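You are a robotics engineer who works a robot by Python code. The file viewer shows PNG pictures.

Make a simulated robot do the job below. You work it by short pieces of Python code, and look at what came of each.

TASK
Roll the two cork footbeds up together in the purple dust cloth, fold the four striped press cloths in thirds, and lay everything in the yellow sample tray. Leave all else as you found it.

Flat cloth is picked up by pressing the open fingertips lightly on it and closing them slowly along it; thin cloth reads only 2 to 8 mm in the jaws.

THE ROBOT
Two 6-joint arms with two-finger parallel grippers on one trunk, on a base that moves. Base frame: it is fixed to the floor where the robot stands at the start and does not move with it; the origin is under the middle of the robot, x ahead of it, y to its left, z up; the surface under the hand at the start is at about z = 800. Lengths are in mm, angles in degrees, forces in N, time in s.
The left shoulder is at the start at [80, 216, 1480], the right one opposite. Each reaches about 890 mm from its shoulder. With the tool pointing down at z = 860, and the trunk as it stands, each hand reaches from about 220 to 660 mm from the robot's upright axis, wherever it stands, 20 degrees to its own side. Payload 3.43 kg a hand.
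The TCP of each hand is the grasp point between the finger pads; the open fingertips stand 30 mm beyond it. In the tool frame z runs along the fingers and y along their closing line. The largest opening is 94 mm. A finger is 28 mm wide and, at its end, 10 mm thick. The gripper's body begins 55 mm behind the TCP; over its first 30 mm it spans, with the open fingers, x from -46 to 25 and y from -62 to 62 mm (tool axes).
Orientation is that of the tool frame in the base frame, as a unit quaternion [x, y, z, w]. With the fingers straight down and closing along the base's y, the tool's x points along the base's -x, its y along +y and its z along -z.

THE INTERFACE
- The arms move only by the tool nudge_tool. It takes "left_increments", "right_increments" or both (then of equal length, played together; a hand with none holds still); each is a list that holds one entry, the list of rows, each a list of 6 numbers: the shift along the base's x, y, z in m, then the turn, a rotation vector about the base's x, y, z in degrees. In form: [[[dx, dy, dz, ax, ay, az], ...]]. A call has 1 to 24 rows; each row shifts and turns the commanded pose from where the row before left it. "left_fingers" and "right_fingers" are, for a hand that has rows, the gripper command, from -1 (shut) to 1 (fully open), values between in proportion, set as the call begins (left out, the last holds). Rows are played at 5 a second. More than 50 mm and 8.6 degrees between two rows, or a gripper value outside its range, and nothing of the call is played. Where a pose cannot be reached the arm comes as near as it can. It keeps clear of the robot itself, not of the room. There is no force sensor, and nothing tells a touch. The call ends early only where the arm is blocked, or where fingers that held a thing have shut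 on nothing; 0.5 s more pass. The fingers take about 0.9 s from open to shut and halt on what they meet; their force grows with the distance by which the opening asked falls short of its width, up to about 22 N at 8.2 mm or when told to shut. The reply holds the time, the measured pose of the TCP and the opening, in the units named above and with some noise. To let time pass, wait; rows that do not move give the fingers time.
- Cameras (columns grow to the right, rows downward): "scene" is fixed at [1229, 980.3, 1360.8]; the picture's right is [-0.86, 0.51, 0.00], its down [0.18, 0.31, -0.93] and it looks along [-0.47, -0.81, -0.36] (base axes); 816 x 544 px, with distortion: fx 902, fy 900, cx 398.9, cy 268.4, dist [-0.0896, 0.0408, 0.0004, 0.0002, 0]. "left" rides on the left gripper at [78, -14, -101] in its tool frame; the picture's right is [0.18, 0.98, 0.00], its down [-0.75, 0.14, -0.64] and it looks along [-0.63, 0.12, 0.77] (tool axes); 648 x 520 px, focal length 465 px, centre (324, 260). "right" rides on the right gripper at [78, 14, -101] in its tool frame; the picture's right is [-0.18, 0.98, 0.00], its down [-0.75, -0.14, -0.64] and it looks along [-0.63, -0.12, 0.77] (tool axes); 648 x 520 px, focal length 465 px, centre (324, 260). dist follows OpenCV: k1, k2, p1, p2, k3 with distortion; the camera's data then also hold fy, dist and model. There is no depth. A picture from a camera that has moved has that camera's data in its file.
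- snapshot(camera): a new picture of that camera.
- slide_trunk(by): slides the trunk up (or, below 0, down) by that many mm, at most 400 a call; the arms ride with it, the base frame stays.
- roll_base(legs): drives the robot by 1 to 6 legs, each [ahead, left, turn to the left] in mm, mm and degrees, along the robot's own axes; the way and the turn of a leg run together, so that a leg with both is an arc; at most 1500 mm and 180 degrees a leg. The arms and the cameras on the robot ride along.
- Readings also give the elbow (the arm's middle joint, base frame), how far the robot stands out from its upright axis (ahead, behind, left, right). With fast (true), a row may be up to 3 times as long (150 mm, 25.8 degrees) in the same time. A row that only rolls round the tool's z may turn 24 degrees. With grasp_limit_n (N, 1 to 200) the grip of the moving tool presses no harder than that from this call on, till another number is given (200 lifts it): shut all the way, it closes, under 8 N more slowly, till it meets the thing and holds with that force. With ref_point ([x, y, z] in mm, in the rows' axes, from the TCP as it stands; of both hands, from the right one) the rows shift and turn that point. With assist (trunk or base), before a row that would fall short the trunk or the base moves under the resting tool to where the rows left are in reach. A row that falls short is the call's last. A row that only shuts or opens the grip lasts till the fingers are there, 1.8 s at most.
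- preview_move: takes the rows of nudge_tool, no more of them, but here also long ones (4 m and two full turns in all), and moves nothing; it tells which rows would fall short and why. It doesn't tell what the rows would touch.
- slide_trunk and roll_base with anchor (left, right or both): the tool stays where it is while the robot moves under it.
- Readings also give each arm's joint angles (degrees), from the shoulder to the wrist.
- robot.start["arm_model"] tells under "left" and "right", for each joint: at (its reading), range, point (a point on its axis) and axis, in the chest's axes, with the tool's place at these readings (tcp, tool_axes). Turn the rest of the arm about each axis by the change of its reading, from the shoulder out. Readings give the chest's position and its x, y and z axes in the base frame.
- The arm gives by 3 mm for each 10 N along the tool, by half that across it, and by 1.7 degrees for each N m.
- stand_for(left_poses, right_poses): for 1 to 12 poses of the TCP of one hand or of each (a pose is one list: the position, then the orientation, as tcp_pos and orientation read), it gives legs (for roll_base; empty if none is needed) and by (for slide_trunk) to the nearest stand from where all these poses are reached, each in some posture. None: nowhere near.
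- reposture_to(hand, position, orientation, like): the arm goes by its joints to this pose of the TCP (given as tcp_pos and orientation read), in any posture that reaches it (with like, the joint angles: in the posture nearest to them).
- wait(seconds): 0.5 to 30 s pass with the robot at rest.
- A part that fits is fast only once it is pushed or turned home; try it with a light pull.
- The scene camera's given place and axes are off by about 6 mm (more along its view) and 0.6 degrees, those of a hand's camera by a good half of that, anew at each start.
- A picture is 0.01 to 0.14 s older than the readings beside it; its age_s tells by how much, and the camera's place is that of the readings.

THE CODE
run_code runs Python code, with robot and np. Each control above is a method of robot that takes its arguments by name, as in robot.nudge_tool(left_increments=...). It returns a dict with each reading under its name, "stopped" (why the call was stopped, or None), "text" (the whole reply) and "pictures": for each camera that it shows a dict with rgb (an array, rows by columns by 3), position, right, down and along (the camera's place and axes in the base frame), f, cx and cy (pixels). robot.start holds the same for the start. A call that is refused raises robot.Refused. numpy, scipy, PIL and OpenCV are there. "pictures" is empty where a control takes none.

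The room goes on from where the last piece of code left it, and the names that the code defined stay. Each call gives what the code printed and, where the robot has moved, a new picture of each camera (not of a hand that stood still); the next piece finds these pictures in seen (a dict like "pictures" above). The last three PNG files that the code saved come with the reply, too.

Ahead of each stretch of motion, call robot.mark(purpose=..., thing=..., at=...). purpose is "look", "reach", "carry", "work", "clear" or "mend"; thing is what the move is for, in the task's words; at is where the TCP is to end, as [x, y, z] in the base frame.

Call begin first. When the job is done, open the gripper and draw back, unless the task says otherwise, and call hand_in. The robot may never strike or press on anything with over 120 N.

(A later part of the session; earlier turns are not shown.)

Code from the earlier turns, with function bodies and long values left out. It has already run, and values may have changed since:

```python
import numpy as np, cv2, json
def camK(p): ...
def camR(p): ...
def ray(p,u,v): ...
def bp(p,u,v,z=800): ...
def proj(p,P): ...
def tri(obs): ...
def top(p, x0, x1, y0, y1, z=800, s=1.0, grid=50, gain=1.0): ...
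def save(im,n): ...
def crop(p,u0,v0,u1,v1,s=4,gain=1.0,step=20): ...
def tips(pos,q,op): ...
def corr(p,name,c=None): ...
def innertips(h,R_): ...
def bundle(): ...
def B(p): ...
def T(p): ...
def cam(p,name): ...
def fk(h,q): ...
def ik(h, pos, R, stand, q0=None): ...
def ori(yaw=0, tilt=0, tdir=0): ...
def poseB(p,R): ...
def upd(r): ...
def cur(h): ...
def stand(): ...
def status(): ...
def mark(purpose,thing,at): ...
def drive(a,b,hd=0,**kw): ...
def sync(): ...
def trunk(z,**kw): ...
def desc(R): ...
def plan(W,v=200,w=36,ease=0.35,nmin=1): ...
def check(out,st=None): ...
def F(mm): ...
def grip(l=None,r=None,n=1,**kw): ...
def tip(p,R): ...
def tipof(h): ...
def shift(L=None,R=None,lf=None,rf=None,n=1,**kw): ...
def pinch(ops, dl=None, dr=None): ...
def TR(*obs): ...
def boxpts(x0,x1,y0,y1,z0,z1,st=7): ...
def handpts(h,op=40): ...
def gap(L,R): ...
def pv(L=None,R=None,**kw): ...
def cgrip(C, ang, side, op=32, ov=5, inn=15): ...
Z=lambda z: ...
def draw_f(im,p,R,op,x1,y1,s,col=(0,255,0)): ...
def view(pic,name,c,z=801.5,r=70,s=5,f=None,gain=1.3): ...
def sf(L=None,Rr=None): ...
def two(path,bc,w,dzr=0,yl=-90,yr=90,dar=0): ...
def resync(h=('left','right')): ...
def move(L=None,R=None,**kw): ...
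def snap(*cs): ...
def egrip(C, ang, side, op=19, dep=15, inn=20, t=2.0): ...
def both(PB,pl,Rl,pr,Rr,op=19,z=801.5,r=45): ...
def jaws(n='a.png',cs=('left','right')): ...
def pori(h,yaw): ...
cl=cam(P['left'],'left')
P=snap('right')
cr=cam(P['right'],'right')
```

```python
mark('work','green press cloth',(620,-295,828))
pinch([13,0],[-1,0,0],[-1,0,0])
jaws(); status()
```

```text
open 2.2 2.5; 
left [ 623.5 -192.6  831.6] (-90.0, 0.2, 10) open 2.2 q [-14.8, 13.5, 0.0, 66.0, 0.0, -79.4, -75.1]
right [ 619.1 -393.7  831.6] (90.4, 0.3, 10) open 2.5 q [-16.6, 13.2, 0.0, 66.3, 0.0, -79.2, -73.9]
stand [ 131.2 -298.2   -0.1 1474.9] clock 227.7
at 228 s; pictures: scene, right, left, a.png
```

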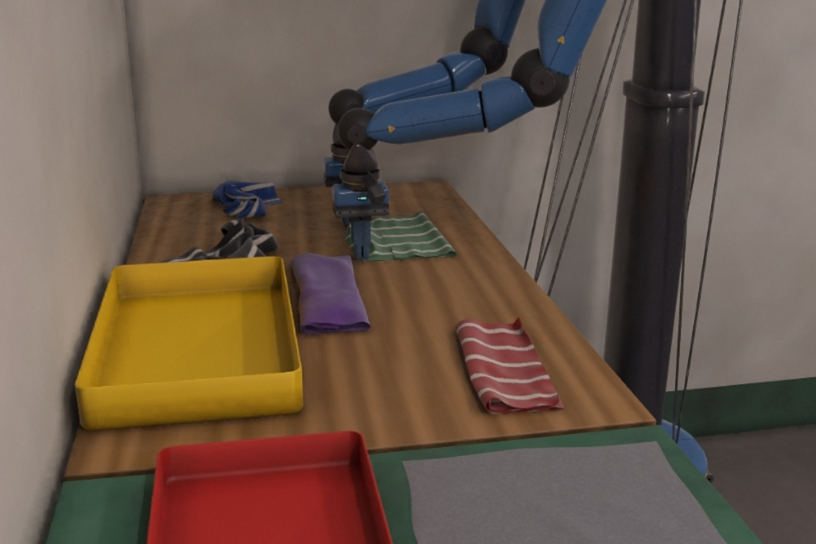

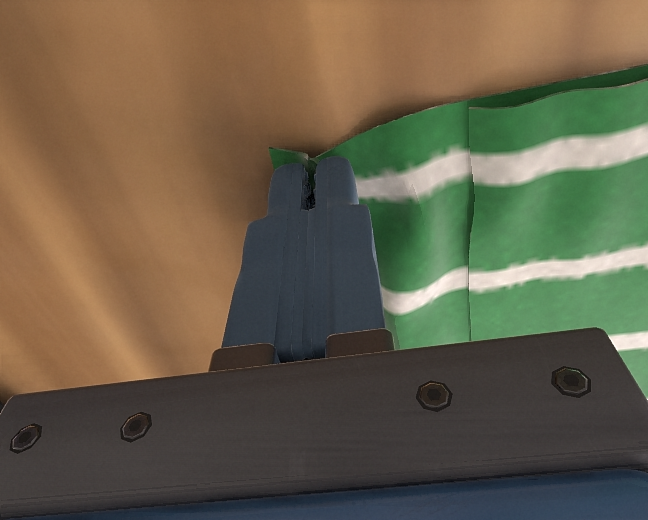

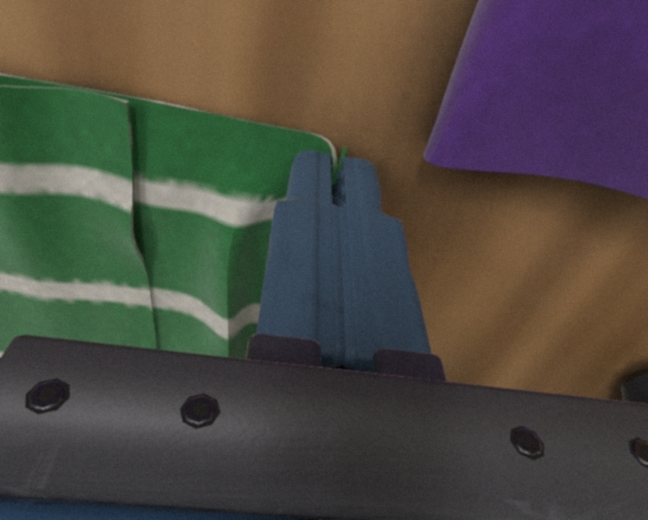

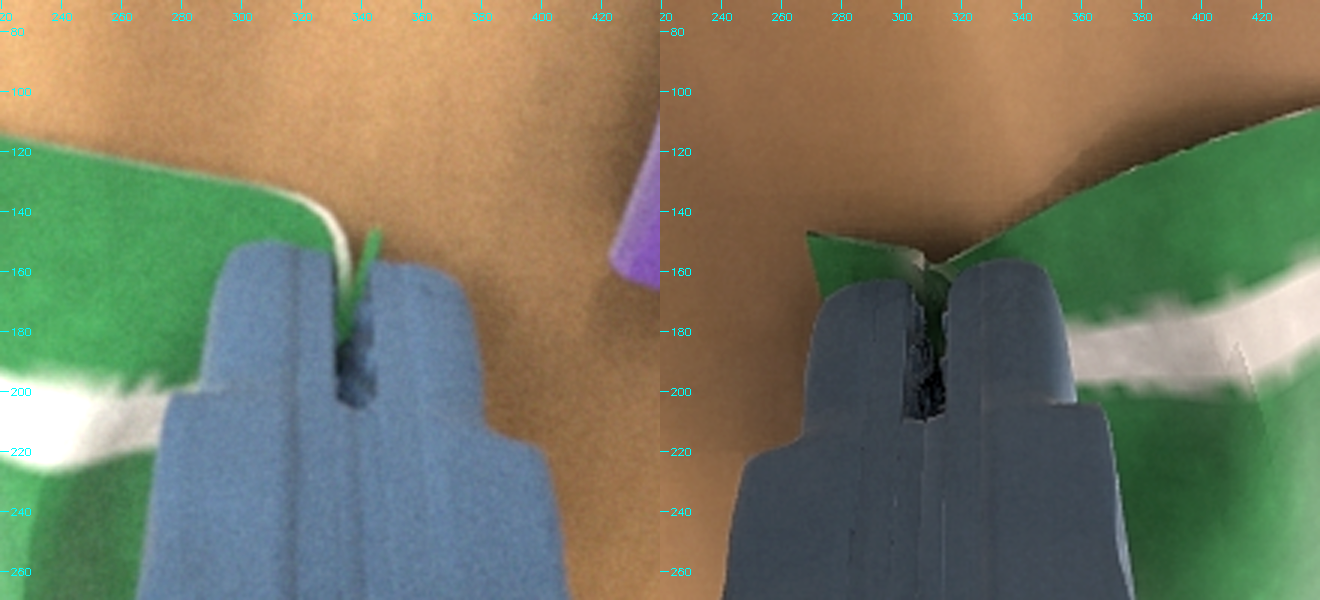

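```python
mark('work','green press cloth',(500,-293,853))
W=two([(613,826,3),(592,848,8),(562,856,13),(534,849,17),(514,834,20),(508,825,20)],-294,202)
move(**W,v=[60,80,90,90,70,45])
P=snap('scene','left','right')
save(crop(P['scene'],300,170,500,290,4),'s.png')
```

```text
left at [ 497.6 -192.2  853.1] err [-0.1  0.8 -0.1] (-90.0, 20.0, 0) open 2.2
right at [ 497.7 -393.6  852.9] err [ 0.   1.4 -0.3] (90.2, 19.9, -1) open 2.2
at 231 s; pictures: scene, right, left, s.png
```

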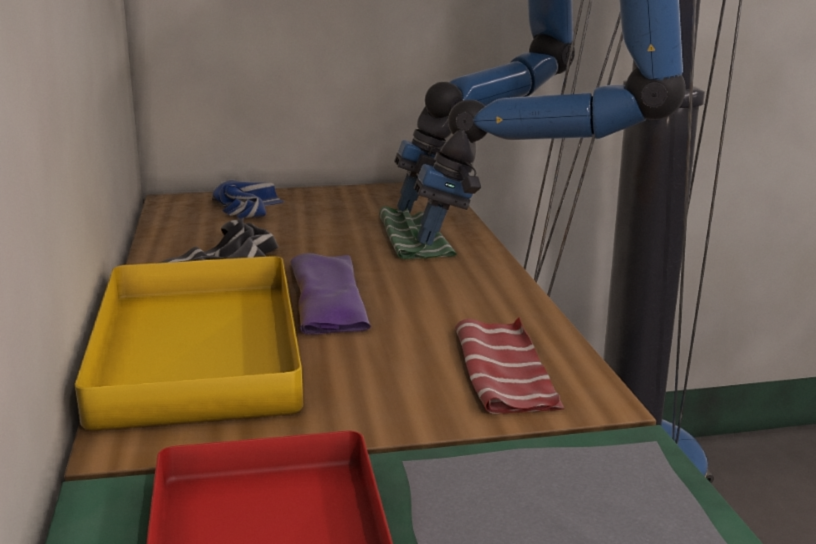

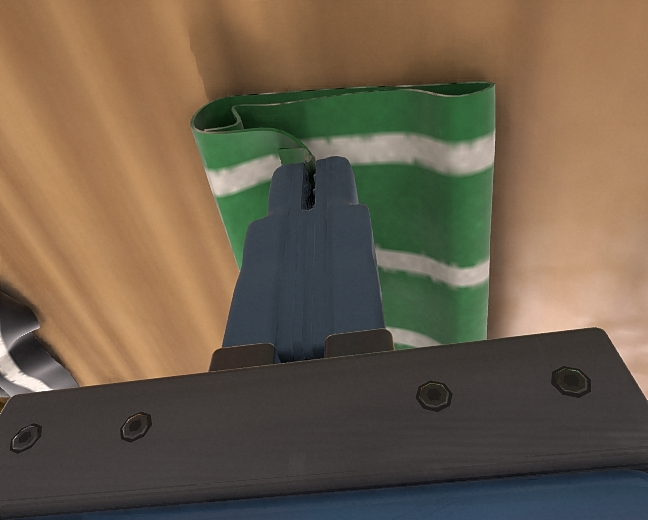

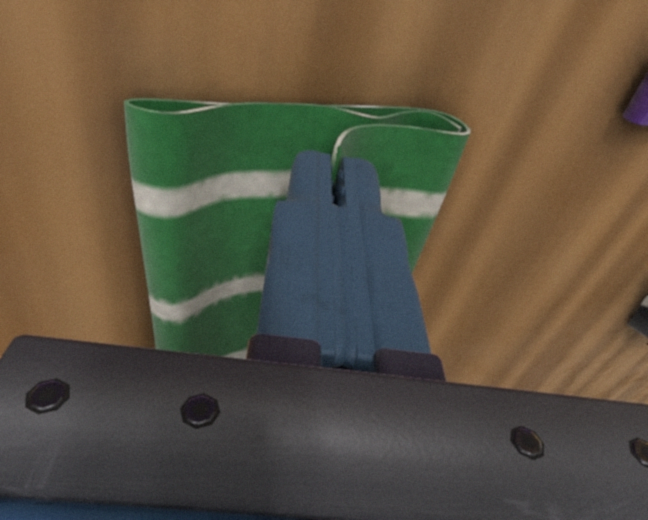

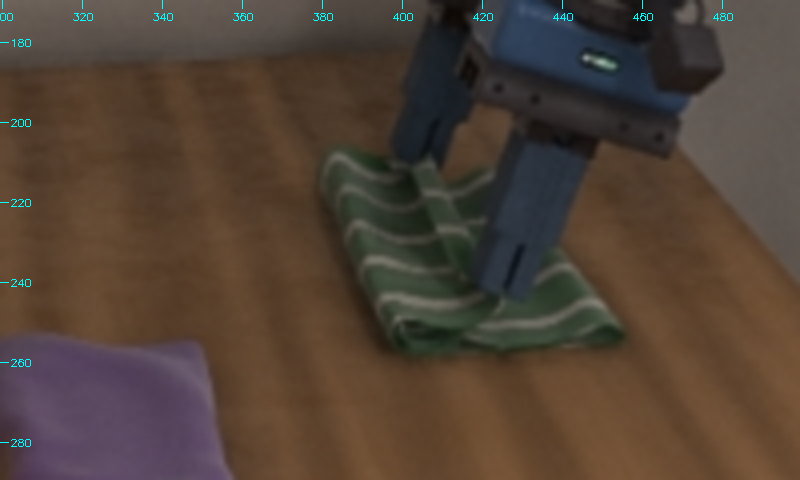

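```python
cr=cam(P['right'],'right'); cl=cam(P['left'],'left')
print('R c2',bp(cr,191,122,810),'c1',bp(cr,495,83,805))
print('L c2',bp(cl,469,131,808),'c1',bp(cl,125,101,805))
save(crop(P['right'],170,60,370,220,5),'a.png'); save(crop(P['left'],300,70,500,230,5),'b.png')
```

```text
R c2 [ 559.80033293 -414.2743869   810.        ] c1 [ 457.59382803 -421.12371718  805.        ]
L c2 [ 568.0587291  -178.24385799  808.        ] c1 [ 451.52673492 -172.76774313  805.        ]
at 231 s; pictures: a.png, b.png
```

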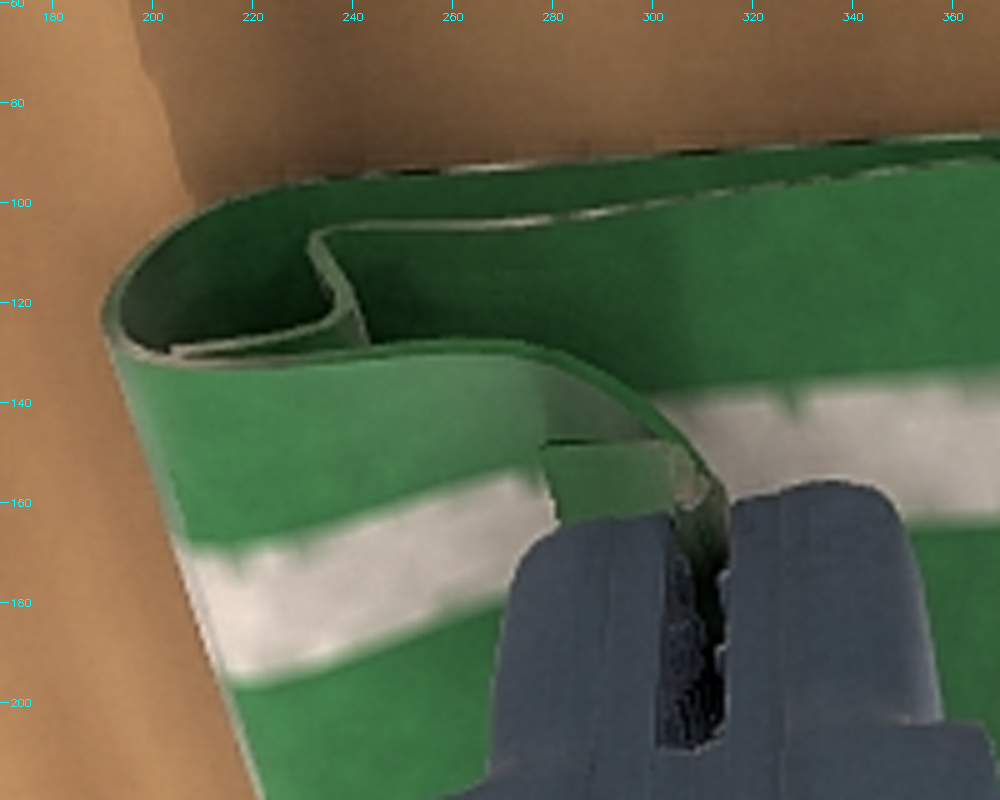

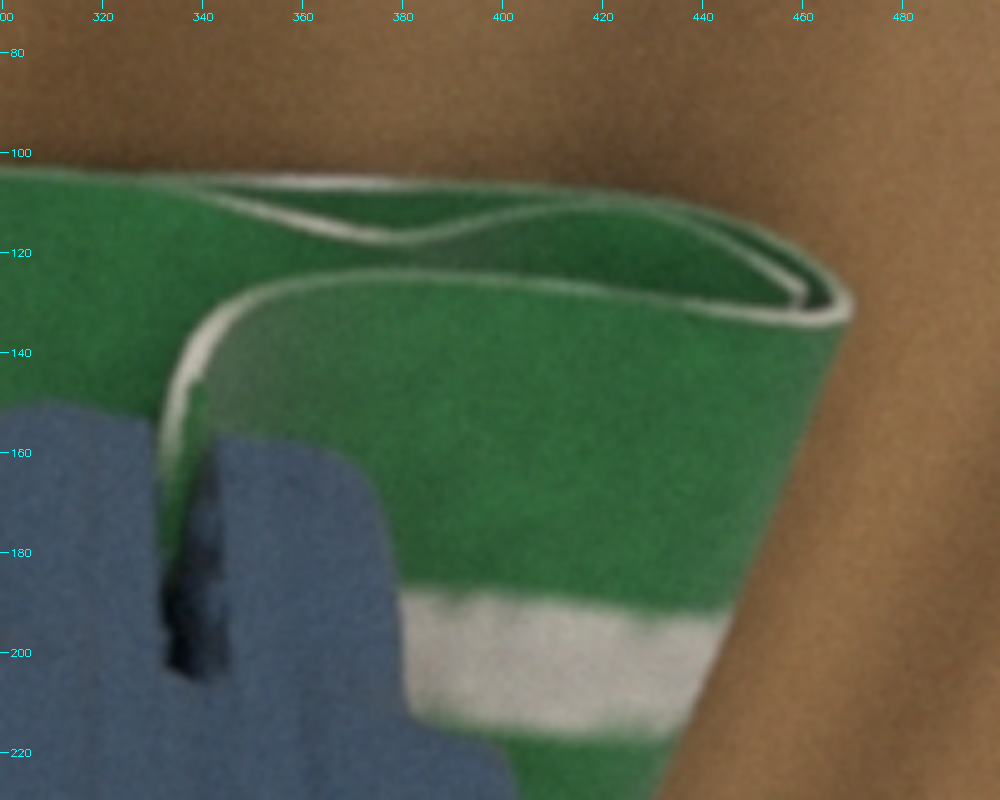

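```python
mark('clear','green press cloth',(490,-294,905))
W=two([(502,824,20)],-294,202)
move(**W,lf=F(50),rf=F(50),v=20,nmin=4)
W=two([(497,850,18),(505,890,10)],-294,215)
move(**W,v=[70,110])
P=snap('scene','left','right')
save(crop(P['scene'],300,170,500,290,4),'s.png')
```

```text
left at [ 491.7 -192.3  852. ] err [-0.   0.7 -0.2] (-90.0, 20.0, 0) open 50.0
right at [ 491.8 -393.6  852.2] err [0.1 1.4 0. ] (90.2, 19.8, 0) open 50.0
left at [ 499.9 -184.9  918.8] err [ 0.1  1.6 -0.7] (-90.0, 10.2, -1) open 50.0
right at [ 499.4 -400.6  919.6] err [-0.4  0.9  0.1] (90.3, 10.4, 1) open 50.0
at 235 s; pictures: scene, right, left, s.png
```

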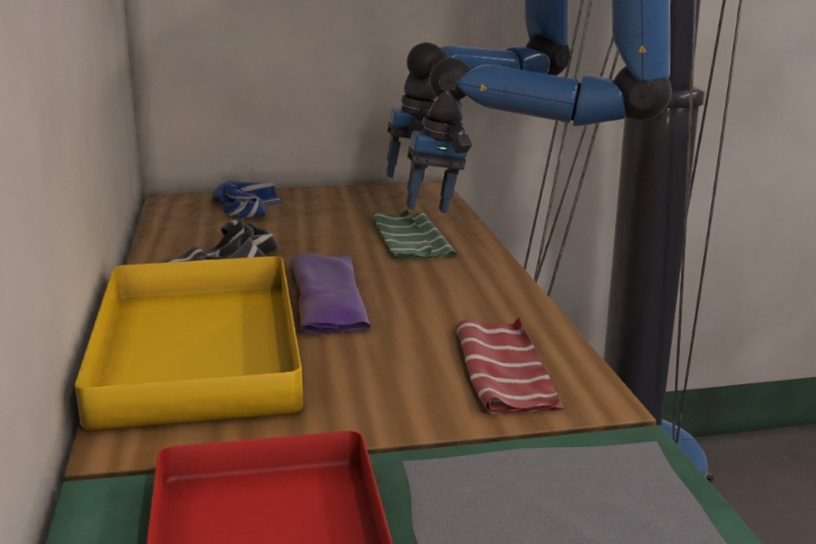

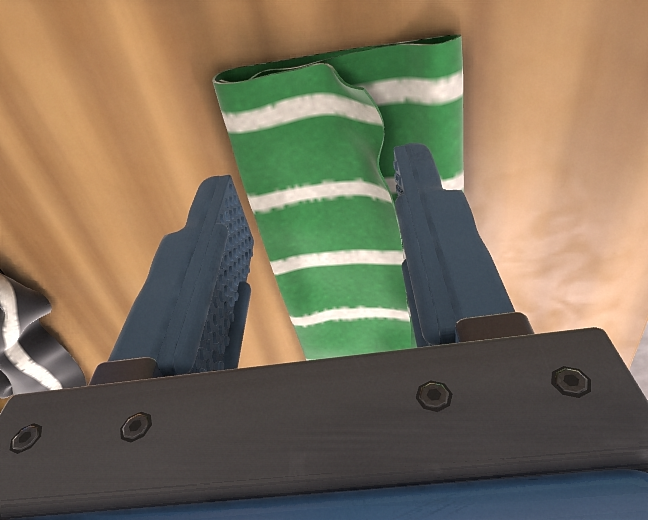

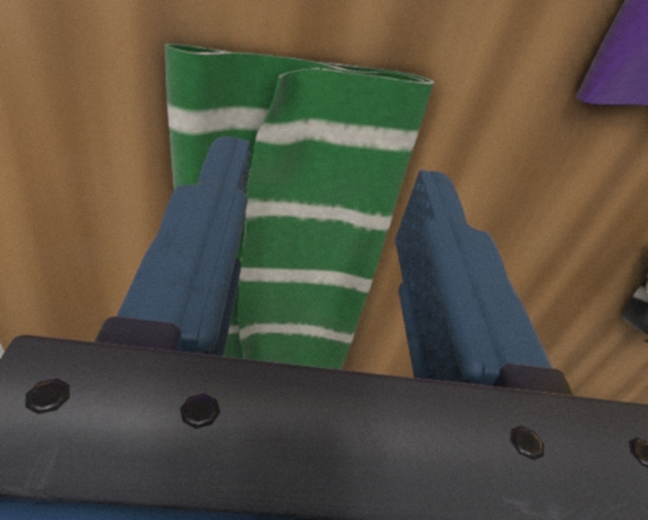

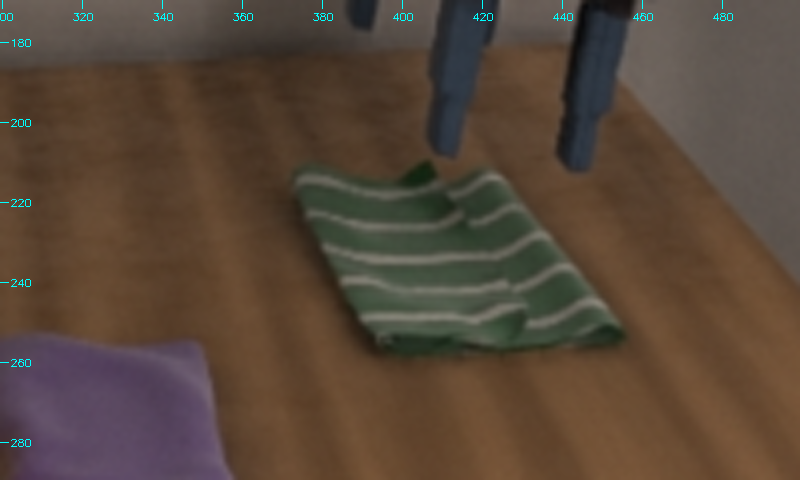

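```python
cr=cam(P['right'],'right'); cl=cam(P['left'],'left')
print('R c2',bp(cr,213,80,806),bp(cr,305,356,806),'c1',bp(cr,462,36,805),bp(cr,463,185,805),'edge',bp(cr,365,89,820),bp(cr,380,170,810),bp(cr,410,320,808))
print('L c2',bp(cl,434,82,806),bp(cl,344,365,806),'c1',bp(cl,166,45,805),'edge',bp(cl,280,73,810),bp(cl,245,210,808),bp(cl,240,340,808))
save(top(cl,420,620,-440,-150,z=806,s=3,grid=20),'a.png'); save(top(cr,420,620,-440,-150,z=806,s=3,grid=20),'b.png')
```

```text
R c2 [ 570.3905403  -415.10700813  806.        ] [ 569.47661428 -205.8325145   806.        ] c1 [ 457.5142652  -419.68158946  805.        ] [ 456.33796251 -348.74523562  805.        ] edge [ 497.10200311 -408.11938463  820.        ] [ 496.2329994  -363.31244265  810.        ] [ 488.37110124 -250.37691458  808.        ]
L c2 [ 570.18956806 -173.14809822  806.        ] [ 573.77810804 -388.99213271  806.        ] c1 [ 451.73761505 -172.82868504  805.        ] edge [ 497.90117013 -176.49541553  810.        ] [ 488.72503528 -249.23689023  808.        ] [ 493.27152622 -354.52887903  808.        ]
at 235 s; pictures: a.png, b.png
```

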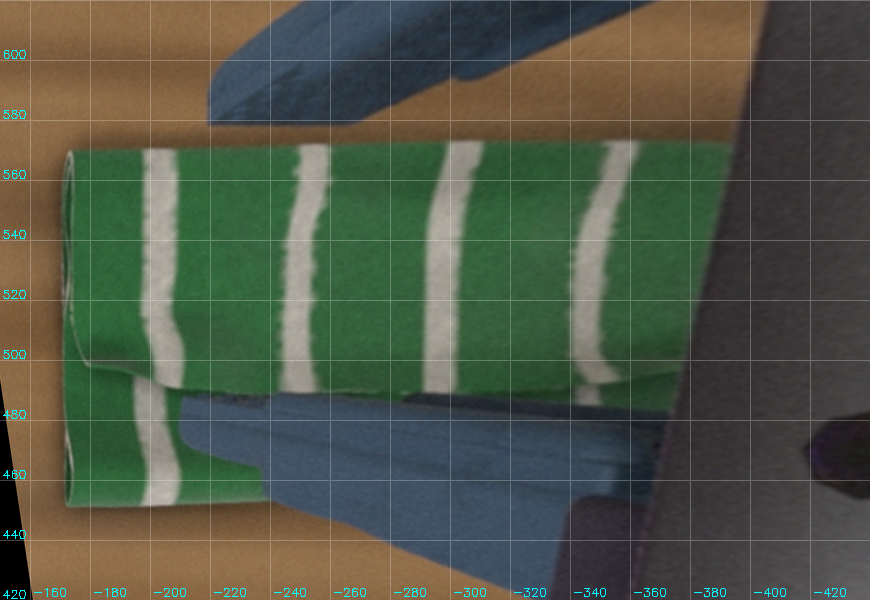

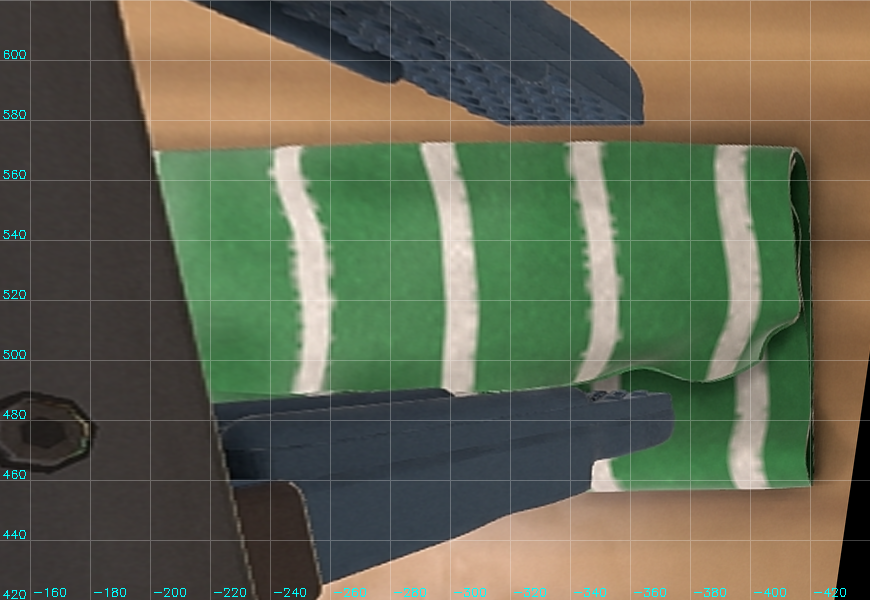

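```python
for a0 in (770,800,830):
    out=[]
    for (a,z,t) in [(a0-46,1130,42),(a0+34,1125,42),(a0+84,1098,42),(a0+49,1055,38),(a0-121,890,14),(a0-20,801,0),(a0-20,801,10)]:
        R_=ori(-90,t,0); r_=ik('left',tip(np.array([a,-200,z]),R_),R_,(210,-300,0,1475))
        out.append(np.round(r_[0],1) if np.ndim(r_[0])==0 else np.round(r_[1],1))
    print(a0,out)
mark('reach','black press cloth',(800,-260,965))
drive(208,-300,0)
W=two([(700,930,12),(815,935,15)],-258,250)
pv(**W)
```

```text
Traceback (most recent call last):
  File "code100", line 4, in <module>
    R_=ori(-90,t,0); r_=ik('left',tip(np.array([a,-200,z]),R_),R_,(210,-300,0,1475))
                        ~~^^^^^^^^^^^^^^^^^^^^^^^^^^^^^^^^^^^^^^^^^^^^^^^^^^^^^^^^^^
  File "code6", line 14, in ik
    p=Rz.T@(np.array(pos)-[stand[0],stand[1],stand[3]]); Rr=Rz.T@R
            ~~~~~~~~^^^^^
ValueError: setting an array element with a sequence. The requested array has an inhomogeneous shape after 2 dimensions. The detected shape was (2, 3) + inhomogeneous part.
at 235 s; pictures: none, as the robot has not moved
```

```python
R_=ori(-90,20,0); print(tip(np.array([700,-200,900.]),R_)); 
r_=ik('left',*tip(np.array([700,-200,900.]),R_),(210,-300,0,1475)); print(r_)
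print(two([(700,930,12)],-258,250))
```

```text
(array([ 689.7393957 , -200.        ,  928.19077862]), array([[-0.        ,  0.93969262,  0.34202014],
       [ 1.        ,  0.        ,  0.        ],
       [-0.        ,  0.34202014, -0.93969262]]))
(array([-19.33722924,  -1.12307227,  99.30552531,  -6.61170052, -79.31847257, -70.52195077]), np.float64(1.1910735662346556e-12), [array([ 289.7,  -84.4, 1577.1]), array([ 289.70063385,  -84.39495678, 1475.20000013]), array([ 318.01809474,  -94.27749144, 1112.10373615]), array([ 417.959737  , -129.31410045, 1090.02582471]), array([ 619.63593759, -200.05436641, 1120.83353291]), array([ 643.58067844, -200.06730259, 1055.055503  ])])
{'L': [(array([ 693.76264928, -133.        ,  959.34442802]), array([[-0.        ,  0.9781476 ,  0.20791169],
       [ 1.        ,  0.        ,  0.        ],
       [-0.        ,  0.20791169, -0.9781476 ]]))], 'R': [(array([ 693.76264928, -383.        ,  959.34442802]), array([[-0.        , -0.9781476 ,  0.20791169],
       [-1.        ,  0.        ,  0.        ],
       [-0.        , -0.20791169, -0.9781476 ]]))]}
at 235 s; pictures: none, as the robot has not moved
```

```python
for a0 in (770,800,830):
    out=[]
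    for (a,z,t) in [(a0-46,1130,42),(a0+34,1125,42),(a0+84,1098,42),(a0+49,1055,38),(a0-121,890,14),(a0-20,801,0),(a0-20,801,10)]:
        R_=ori(-90,t,0); r_=ik('left',*tip(np.array([a,-200.,z]),R_),(210,-300,0,1475))
        out.append((round(float(r_[1]),1),int(r_[0][2])))
    print(a0,out)
mark('reach','black press cloth',(800,-260,965))
drive(208,-300,0)
W=two([(700,925,12),(815,935,15)],-258,250)
move(**W,lf=F(70),rf=F(70),v=160)
Pk1=snap('scene','left','right')
status()
```

```text
770 [(0.0, 132), (0.0, 118), (0.0, 106), (0.0, 107), (0.0, 103), (0.0, 50), (0.0, 62)]
800 [(0.0, 127), (0.0, 112), (0.0, 99), (0.0, 101), (0.0, 98), (0.0, 37), (0.0, 53)]
830 [(0.0, 122), (0.0, 106), (0.0, 93), (0.0, 94), (0.0, 93), (5.2, 12), (0.0, 41)]
left at [ 806.9 -132.8  964.5] err [-0.3  0.2  0.5] (-90.2, 14.7, 0) open 70.2
right at [ 806.3 -383.   964.1] err [-0.9 -0.   0.1] (90.0, 14.8, -1) open 70.2
left [ 806.9 -132.8  964.5] (-90.2, 14.7, 0) open 70.2 q [-6.0, 18.4, 0.0, 81.9, -1.4, -85.6, -84.1]
right [ 806.3 -383.   964.1] (90.0, 14.8, -1) open 70.2 q [-15.8, 21.0, 0.0, 77.9, -4.1, -84.7, -74.5]
stand [ 208.6 -297.3    0.  1474.9] clock 239.4
at 239 s; pictures: scene, right, left
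```

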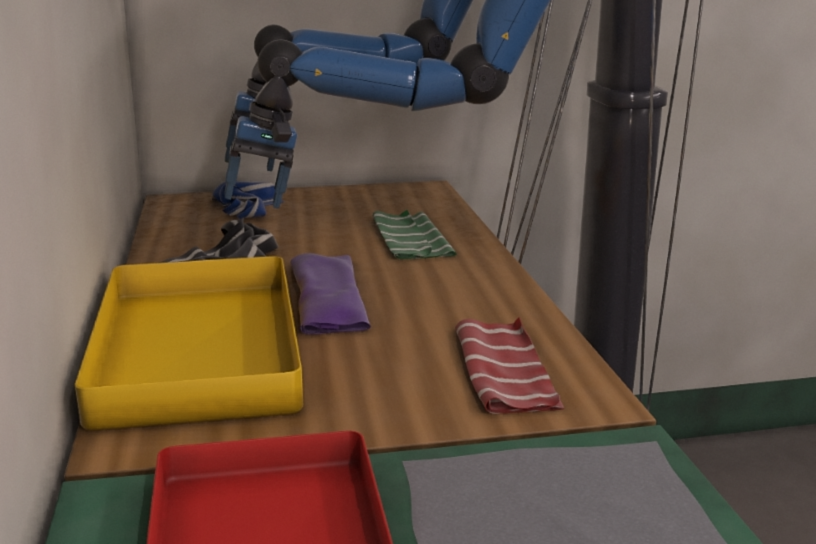

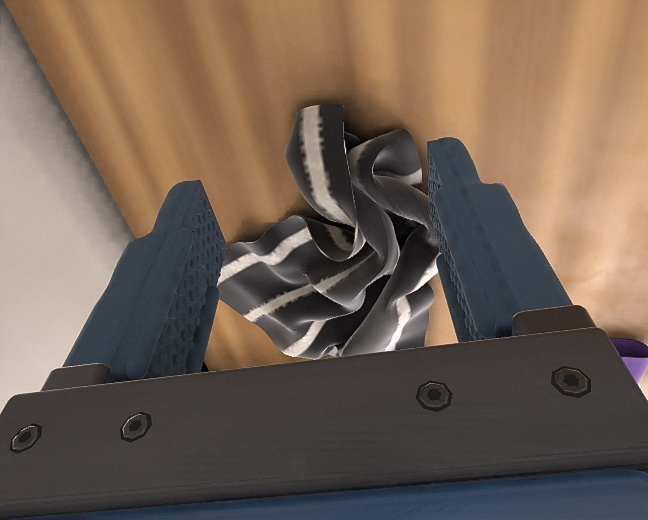

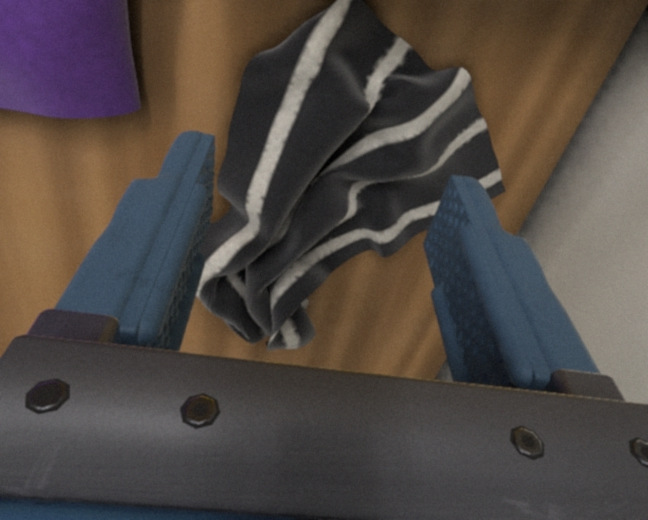

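```python
cl=cam(Pk1['left'],'left'); cr=cam(Pk1['right'],'right'); cs=cam(Pk1['scene'],'scene')
save(top(cl,740,1060,-400,-60,z=803,s=3,grid=20,gain=1.8),'a.png'); save(top(cr,740,1060,-400,-60,z=803,s=3,grid=20,gain=1.6),'b.png')
save(crop(Pk1['left'],180,0,520,360,3,gain=2.0),'c.png')
```

```text
at 239 s; pictures: a.png, b.png, c.png
```

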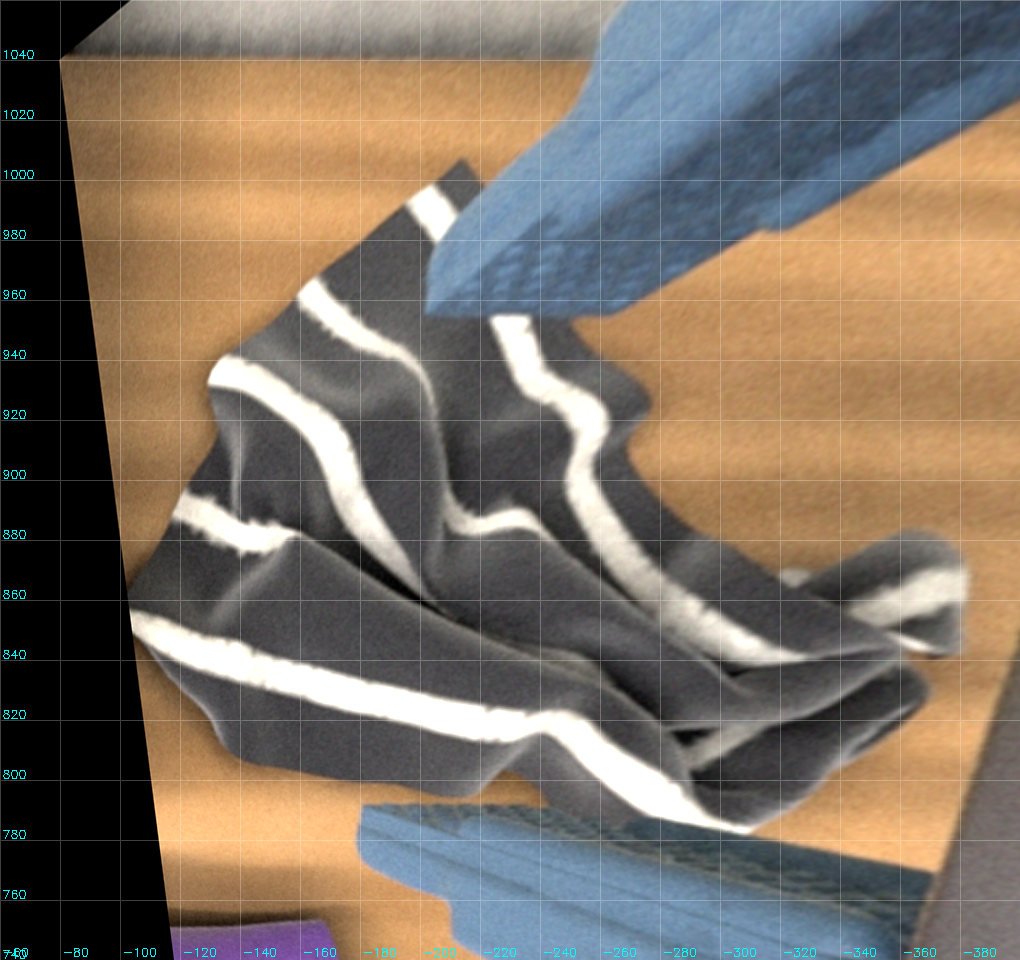

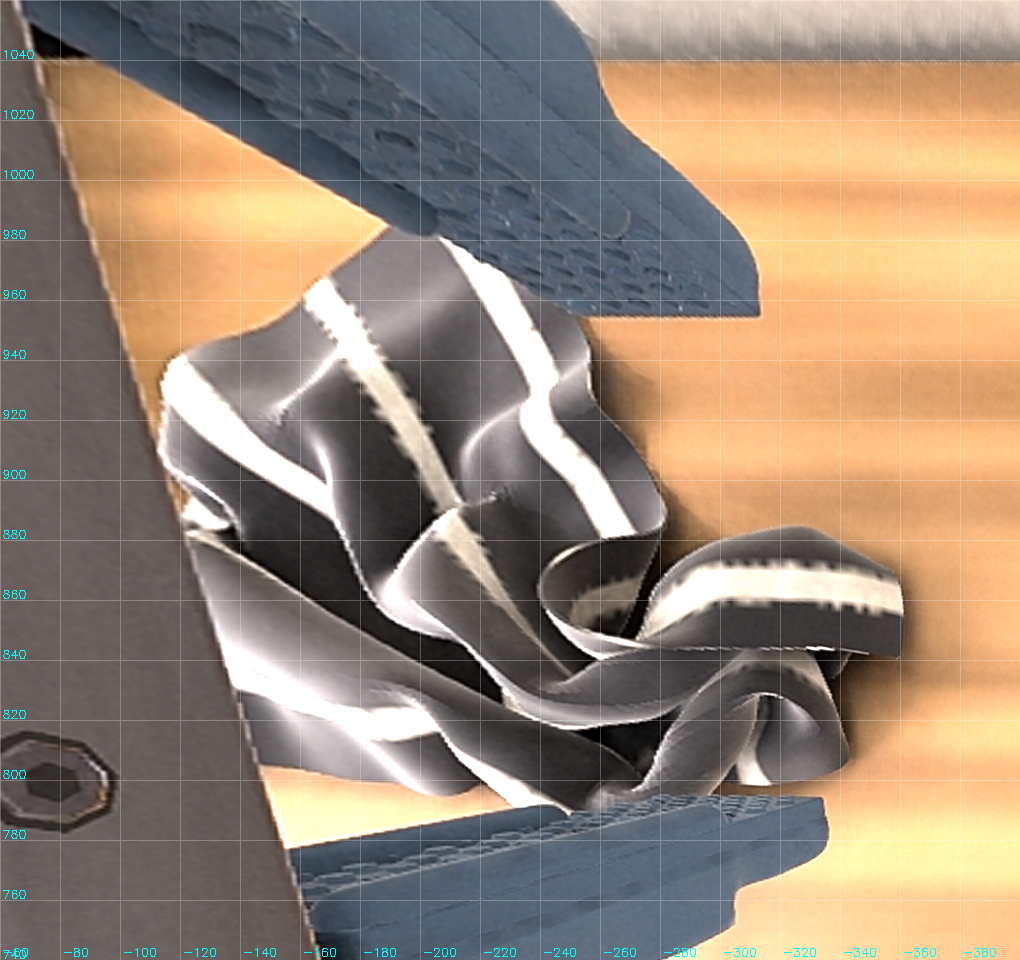

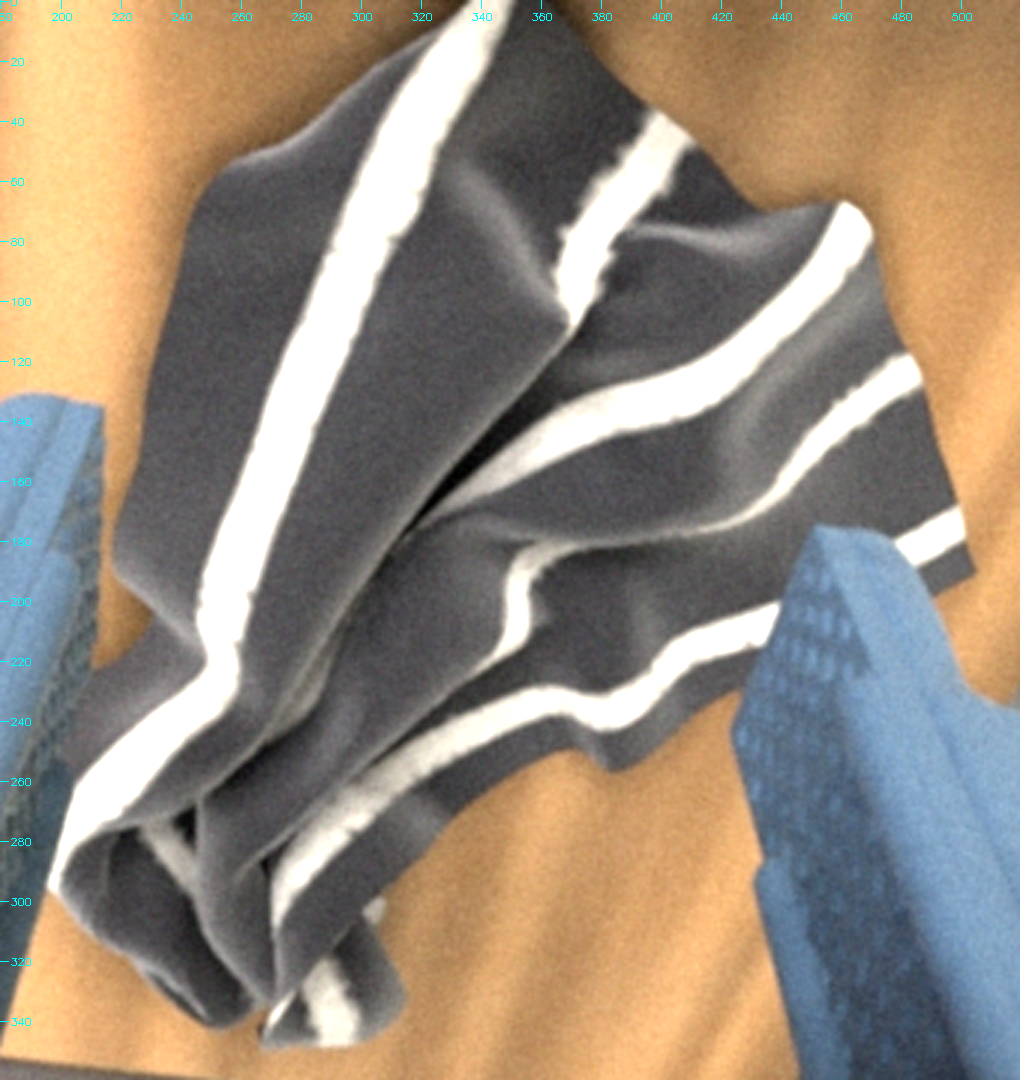

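```python
def tr2(l,r,P=None):
    P=P or Pk1
    return TR((P,'left',*l),(P,'right',*r))
print('C',tr2((267,347),(343,105)))
print('stripe2 end',tr2((485,123),(246,317)))
print('stripe3 end',tr2((465,73),(290,352)))
print('A',bp(cl,505,190,801),'side',bp(cl,485,200,801),bp(cl,425,230,801))
def reach(h,tp,R,st):
    r_=ik(h,*tip(np.array(tp,float),R),st); return round(float(r_[1]),1),np.round(r_[0]).astype(int)
for cz in (1475,1420,1370,1320):
    for t in (20,30,38):
        print(cz,t,reach('right',(972,-216,812),ori(128,t,20),(208.6,-297.3,0,cz)))
    print('  L',reach('left',(862,-128,801),ori(-20,0,0),(208.6,-297.3,0,cz)),reach('left',(862,-128,801),ori(-20,10,-20),(208.6,-297.3,0,cz)),'R',reach('right',(820,-320,801),ori(110,0,0),(208.6,-297.3,0,cz)))
print(robot.start['arm_model']['right'])
```

```text
[ 838.4 -363.6  813.4] [array([-1.1, -0.2]), array([-1.6,  0.3])]
C [ 838.43233054 -363.62295985  813.36798814]
[ 967.3 -163.6  800. ] [array([-0.1, -0. ]), array([-0.1,  0. ])]
stripe2 end [ 967.31121751 -163.60351121  800.03578439]
[ 929.6 -129.8  810.7] [array([-2.8, -0.8]), array([-1.6,  0.7])]
stripe3 end [ 929.60207015 -129.7576849   810.67705093]
A [1008.95402752 -214.71861406  801.        ] side [ 995.3315945  -223.97677601  801.        ] [ 953.67511019 -252.28761282  801.        ]
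1475 20 (102.8, array([ -24,   48,   12,   -2,  -30, -103]))
1475 30 (89.3, array([ -24,   46,   12,   -4,  -22, -101]))
1475 38 (82.3, array([-24,  45,  12,  -7, -16, -98]))
  L (31.5, array([ -5,  46,  12,   0, -53, -15])) (9.6, array([ -4,  44,  12,   4, -46, -19])) R (25.3, array([-20,  46,  13,   0, -54, -90]))
1420 20 (74.5, array([ -24,   52,   12,   -2,  -35, -103]))
1420 30 (58.4, array([ -24,   50,   12,   -3,  -27, -102]))
1420 38 (49.2, array([-24,  48,  12,  -6, -20, -99]))
  L (6.1, array([ -5,  50,  12,   0, -62, -15])) (0.0, array([ -3,  35,  42,   3, -67, -18])) R (0.0, array([-20,  49,  16,   0, -64, -90]))
1370 20 (52.1, array([ -24,   56,   12,   -2,  -41, -103]))
1370 30 (33.6, array([ -24,   54,   13,   -3,  -32, -102]))
1370 38 (22.1, array([ -24,   52,   12,   -6,  -25, -100]))
  L (0.0, array([ -5,  42,  39,   0, -81, -15])) (0.0, array([ -3,  31,  57,   3, -79, -17])) R (0.0, array([-20,  38,  45,   0, -83, -90]))
1320 20 (33.2, array([ -24,   60,   12,   -2,  -47, -103]))
1320 30 (12.3, array([ -24,   58,   12,   -3,  -39, -102]))
1320 38 (0.0, array([ -24,   52,   21,   -5,  -35, -101]))
  L (0.0, array([ -5,  39,  53,   0, -92, -15])) (0.0, array([ -3,  31,  67,   3, -88, -16])) R (0.0, array([-20,  37,  57,   0, -94, -90]))
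{'at': [3.94, -4.16, 0.0, 118.35, 0.04, -114.18, -3.87], 'range': [[-107.0, 107.0], [-66.0, 124.0], [0.0, 0.0], [2.0, 147.0], [-164.0, 164.0], [-115.0, 115.0], [-172.0, 172.0]], 'point': [[79.7, -215.6, 102.1], [79.7, -215.6, 0.2], [71.8, -215.1, -108.2], [90.3, -216.3, -363.9], [197.9, -223.7, -356.0], [394.5, -237.3, -267.5], [394.5, -237.2, -337.5]], 'axis': [[0.0002, 0.0, -1.0], [-0.0687, -0.9976, 0.0], [0.0, 0.0, 0.0], [-0.0687, -0.9976, 0.0], [0.91, -0.0626, 0.4099], [-0.0684, -0.9977, -0.0006], [0.0004, 0.0006, -1.0]], 'slides': [False, False, False, False, False, False, False], 'tcp': [394.5, -237.1, -472.5], 'tool_axes': [[-1.0, 0.0009, -0.0004], [0.0009, 1.0, 0.0006], [0.0004, 0.0006, -1.0]]}
at 239 s; pictures: none, as the robot has not moved
```

```python
mark('reach','black press cloth',(870,-255,836))
W=dict(L=[tip(np.array([770,-85,925.]),ori(-30))],R=[tip(np.array([872,-252,972.]),ori(35,20,35))])
pv(**W)
move(**W,lf=F(32),v=130,w=40)
trunk(1370,anchor='left')
Pk2=snap('scene','left','right'); status()
```

```text
rows 11 gaps [150, 145, 131, 115, 100, 87, 77, 71, 68, 67, 67, 66] 66
min b {'left': -185, 'right': -485}
every row is in reach
left at [769.1 -85.  954.8] err [-0.9 -0.  -0.2] (-29.9, 0.1, 175) open 32.0
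right at [ 863.  -257.7 1000.2] err [-0.6  0.2  0. ] (35.0, 19.8, 35) open 70.2
left [769.5 -84.7 956.2] (-29.9, 0.0, 0) open 32.0 q [-0.2, 22.9, 0.0, 91.1, 0.0, -114.0, -29.5]
right [ 863.  -257.6  912.6] (35.1, 19.8, 35) open 70.2 q [-22.7, 35.6, 0.0, 59.8, 4.3, -76.0, -12.8]
stand [ 209.1 -297.3    0.  1385.8] clock 243.7
at 244 s; pictures: scene, right, left
```

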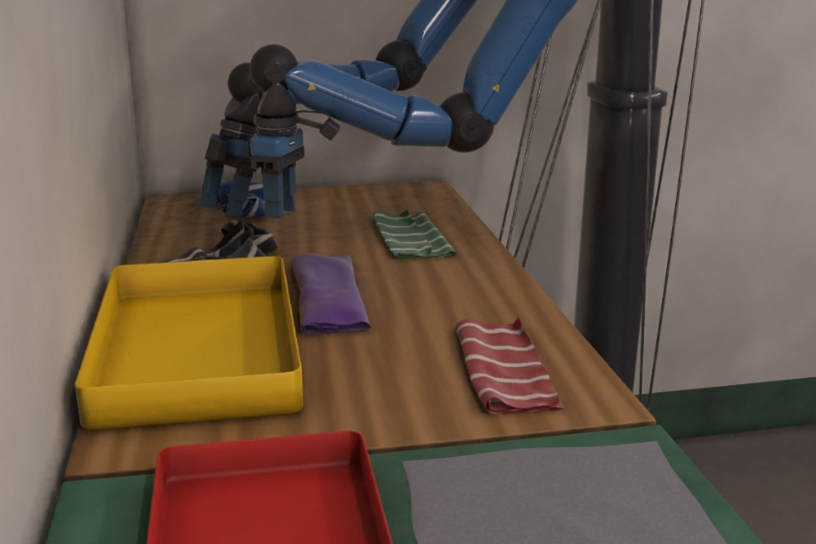

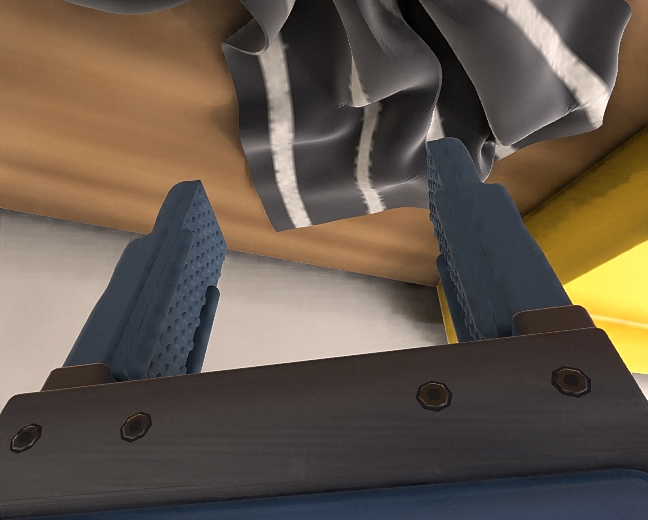

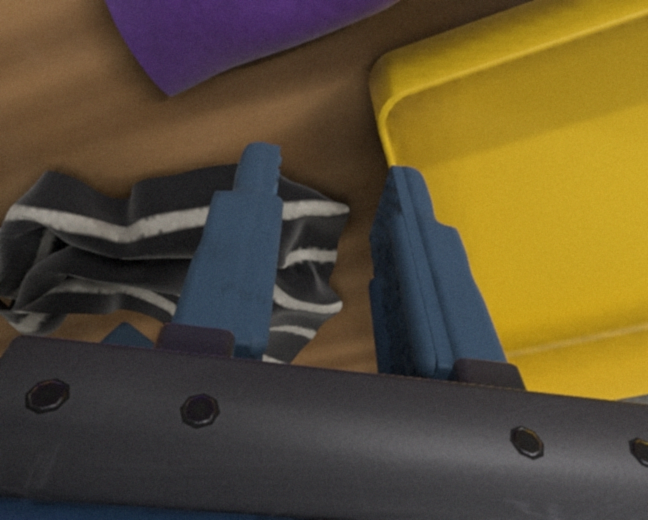

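```python
save(crop(Pk2['right'],440,0,648,200,5,gain=1.8),'a.png'); save(crop(Pk2['left'],130,140,370,370,4,gain=2.2),'b.png')
cr=cam(Pk2['right'],'right'); cl=cam(Pk2['left'],'left')
print('ridge2',TR((Pk2,'right',362,100),(Pk1,'right',323,284),(Pk1,'left',355,186)))
print('s5 end',TR((Pk2,'right',597,126),(Pk2,'left',348,210)))
print('F2',TR((Pk2,'right',631,10),(Pk1,'left',250,60)))
print('A',bp(cr,276,231,801))
save(top(cr,780,1030,-330,-80,z=803,s=4,grid=20,gain=1.6),'c.png')
```

```text
[ 885.2 -214.5  802.4] [array([ 7.8, -4.7]), array([-4.8, -1. ]), array([-1.,  2.])]
ridge2 [ 885.23498665 -214.50748924  802.38300102]
[854.3 -99.4 807.5] [array([-0.,  0.]), array([-0., -0.])]
s5 end [854.26360125 -99.36415316 807.48482655]
[ 808.  -137.4  803.1] [array([-1.4,  1.5]), array([-1.3, -0.3])]
F2 [ 808.03811485 -137.38311698  803.07886837]
A [1007.80839093 -216.34495532  801.        ]
at 244 s; pictures: a.png, b.png, c.png
```

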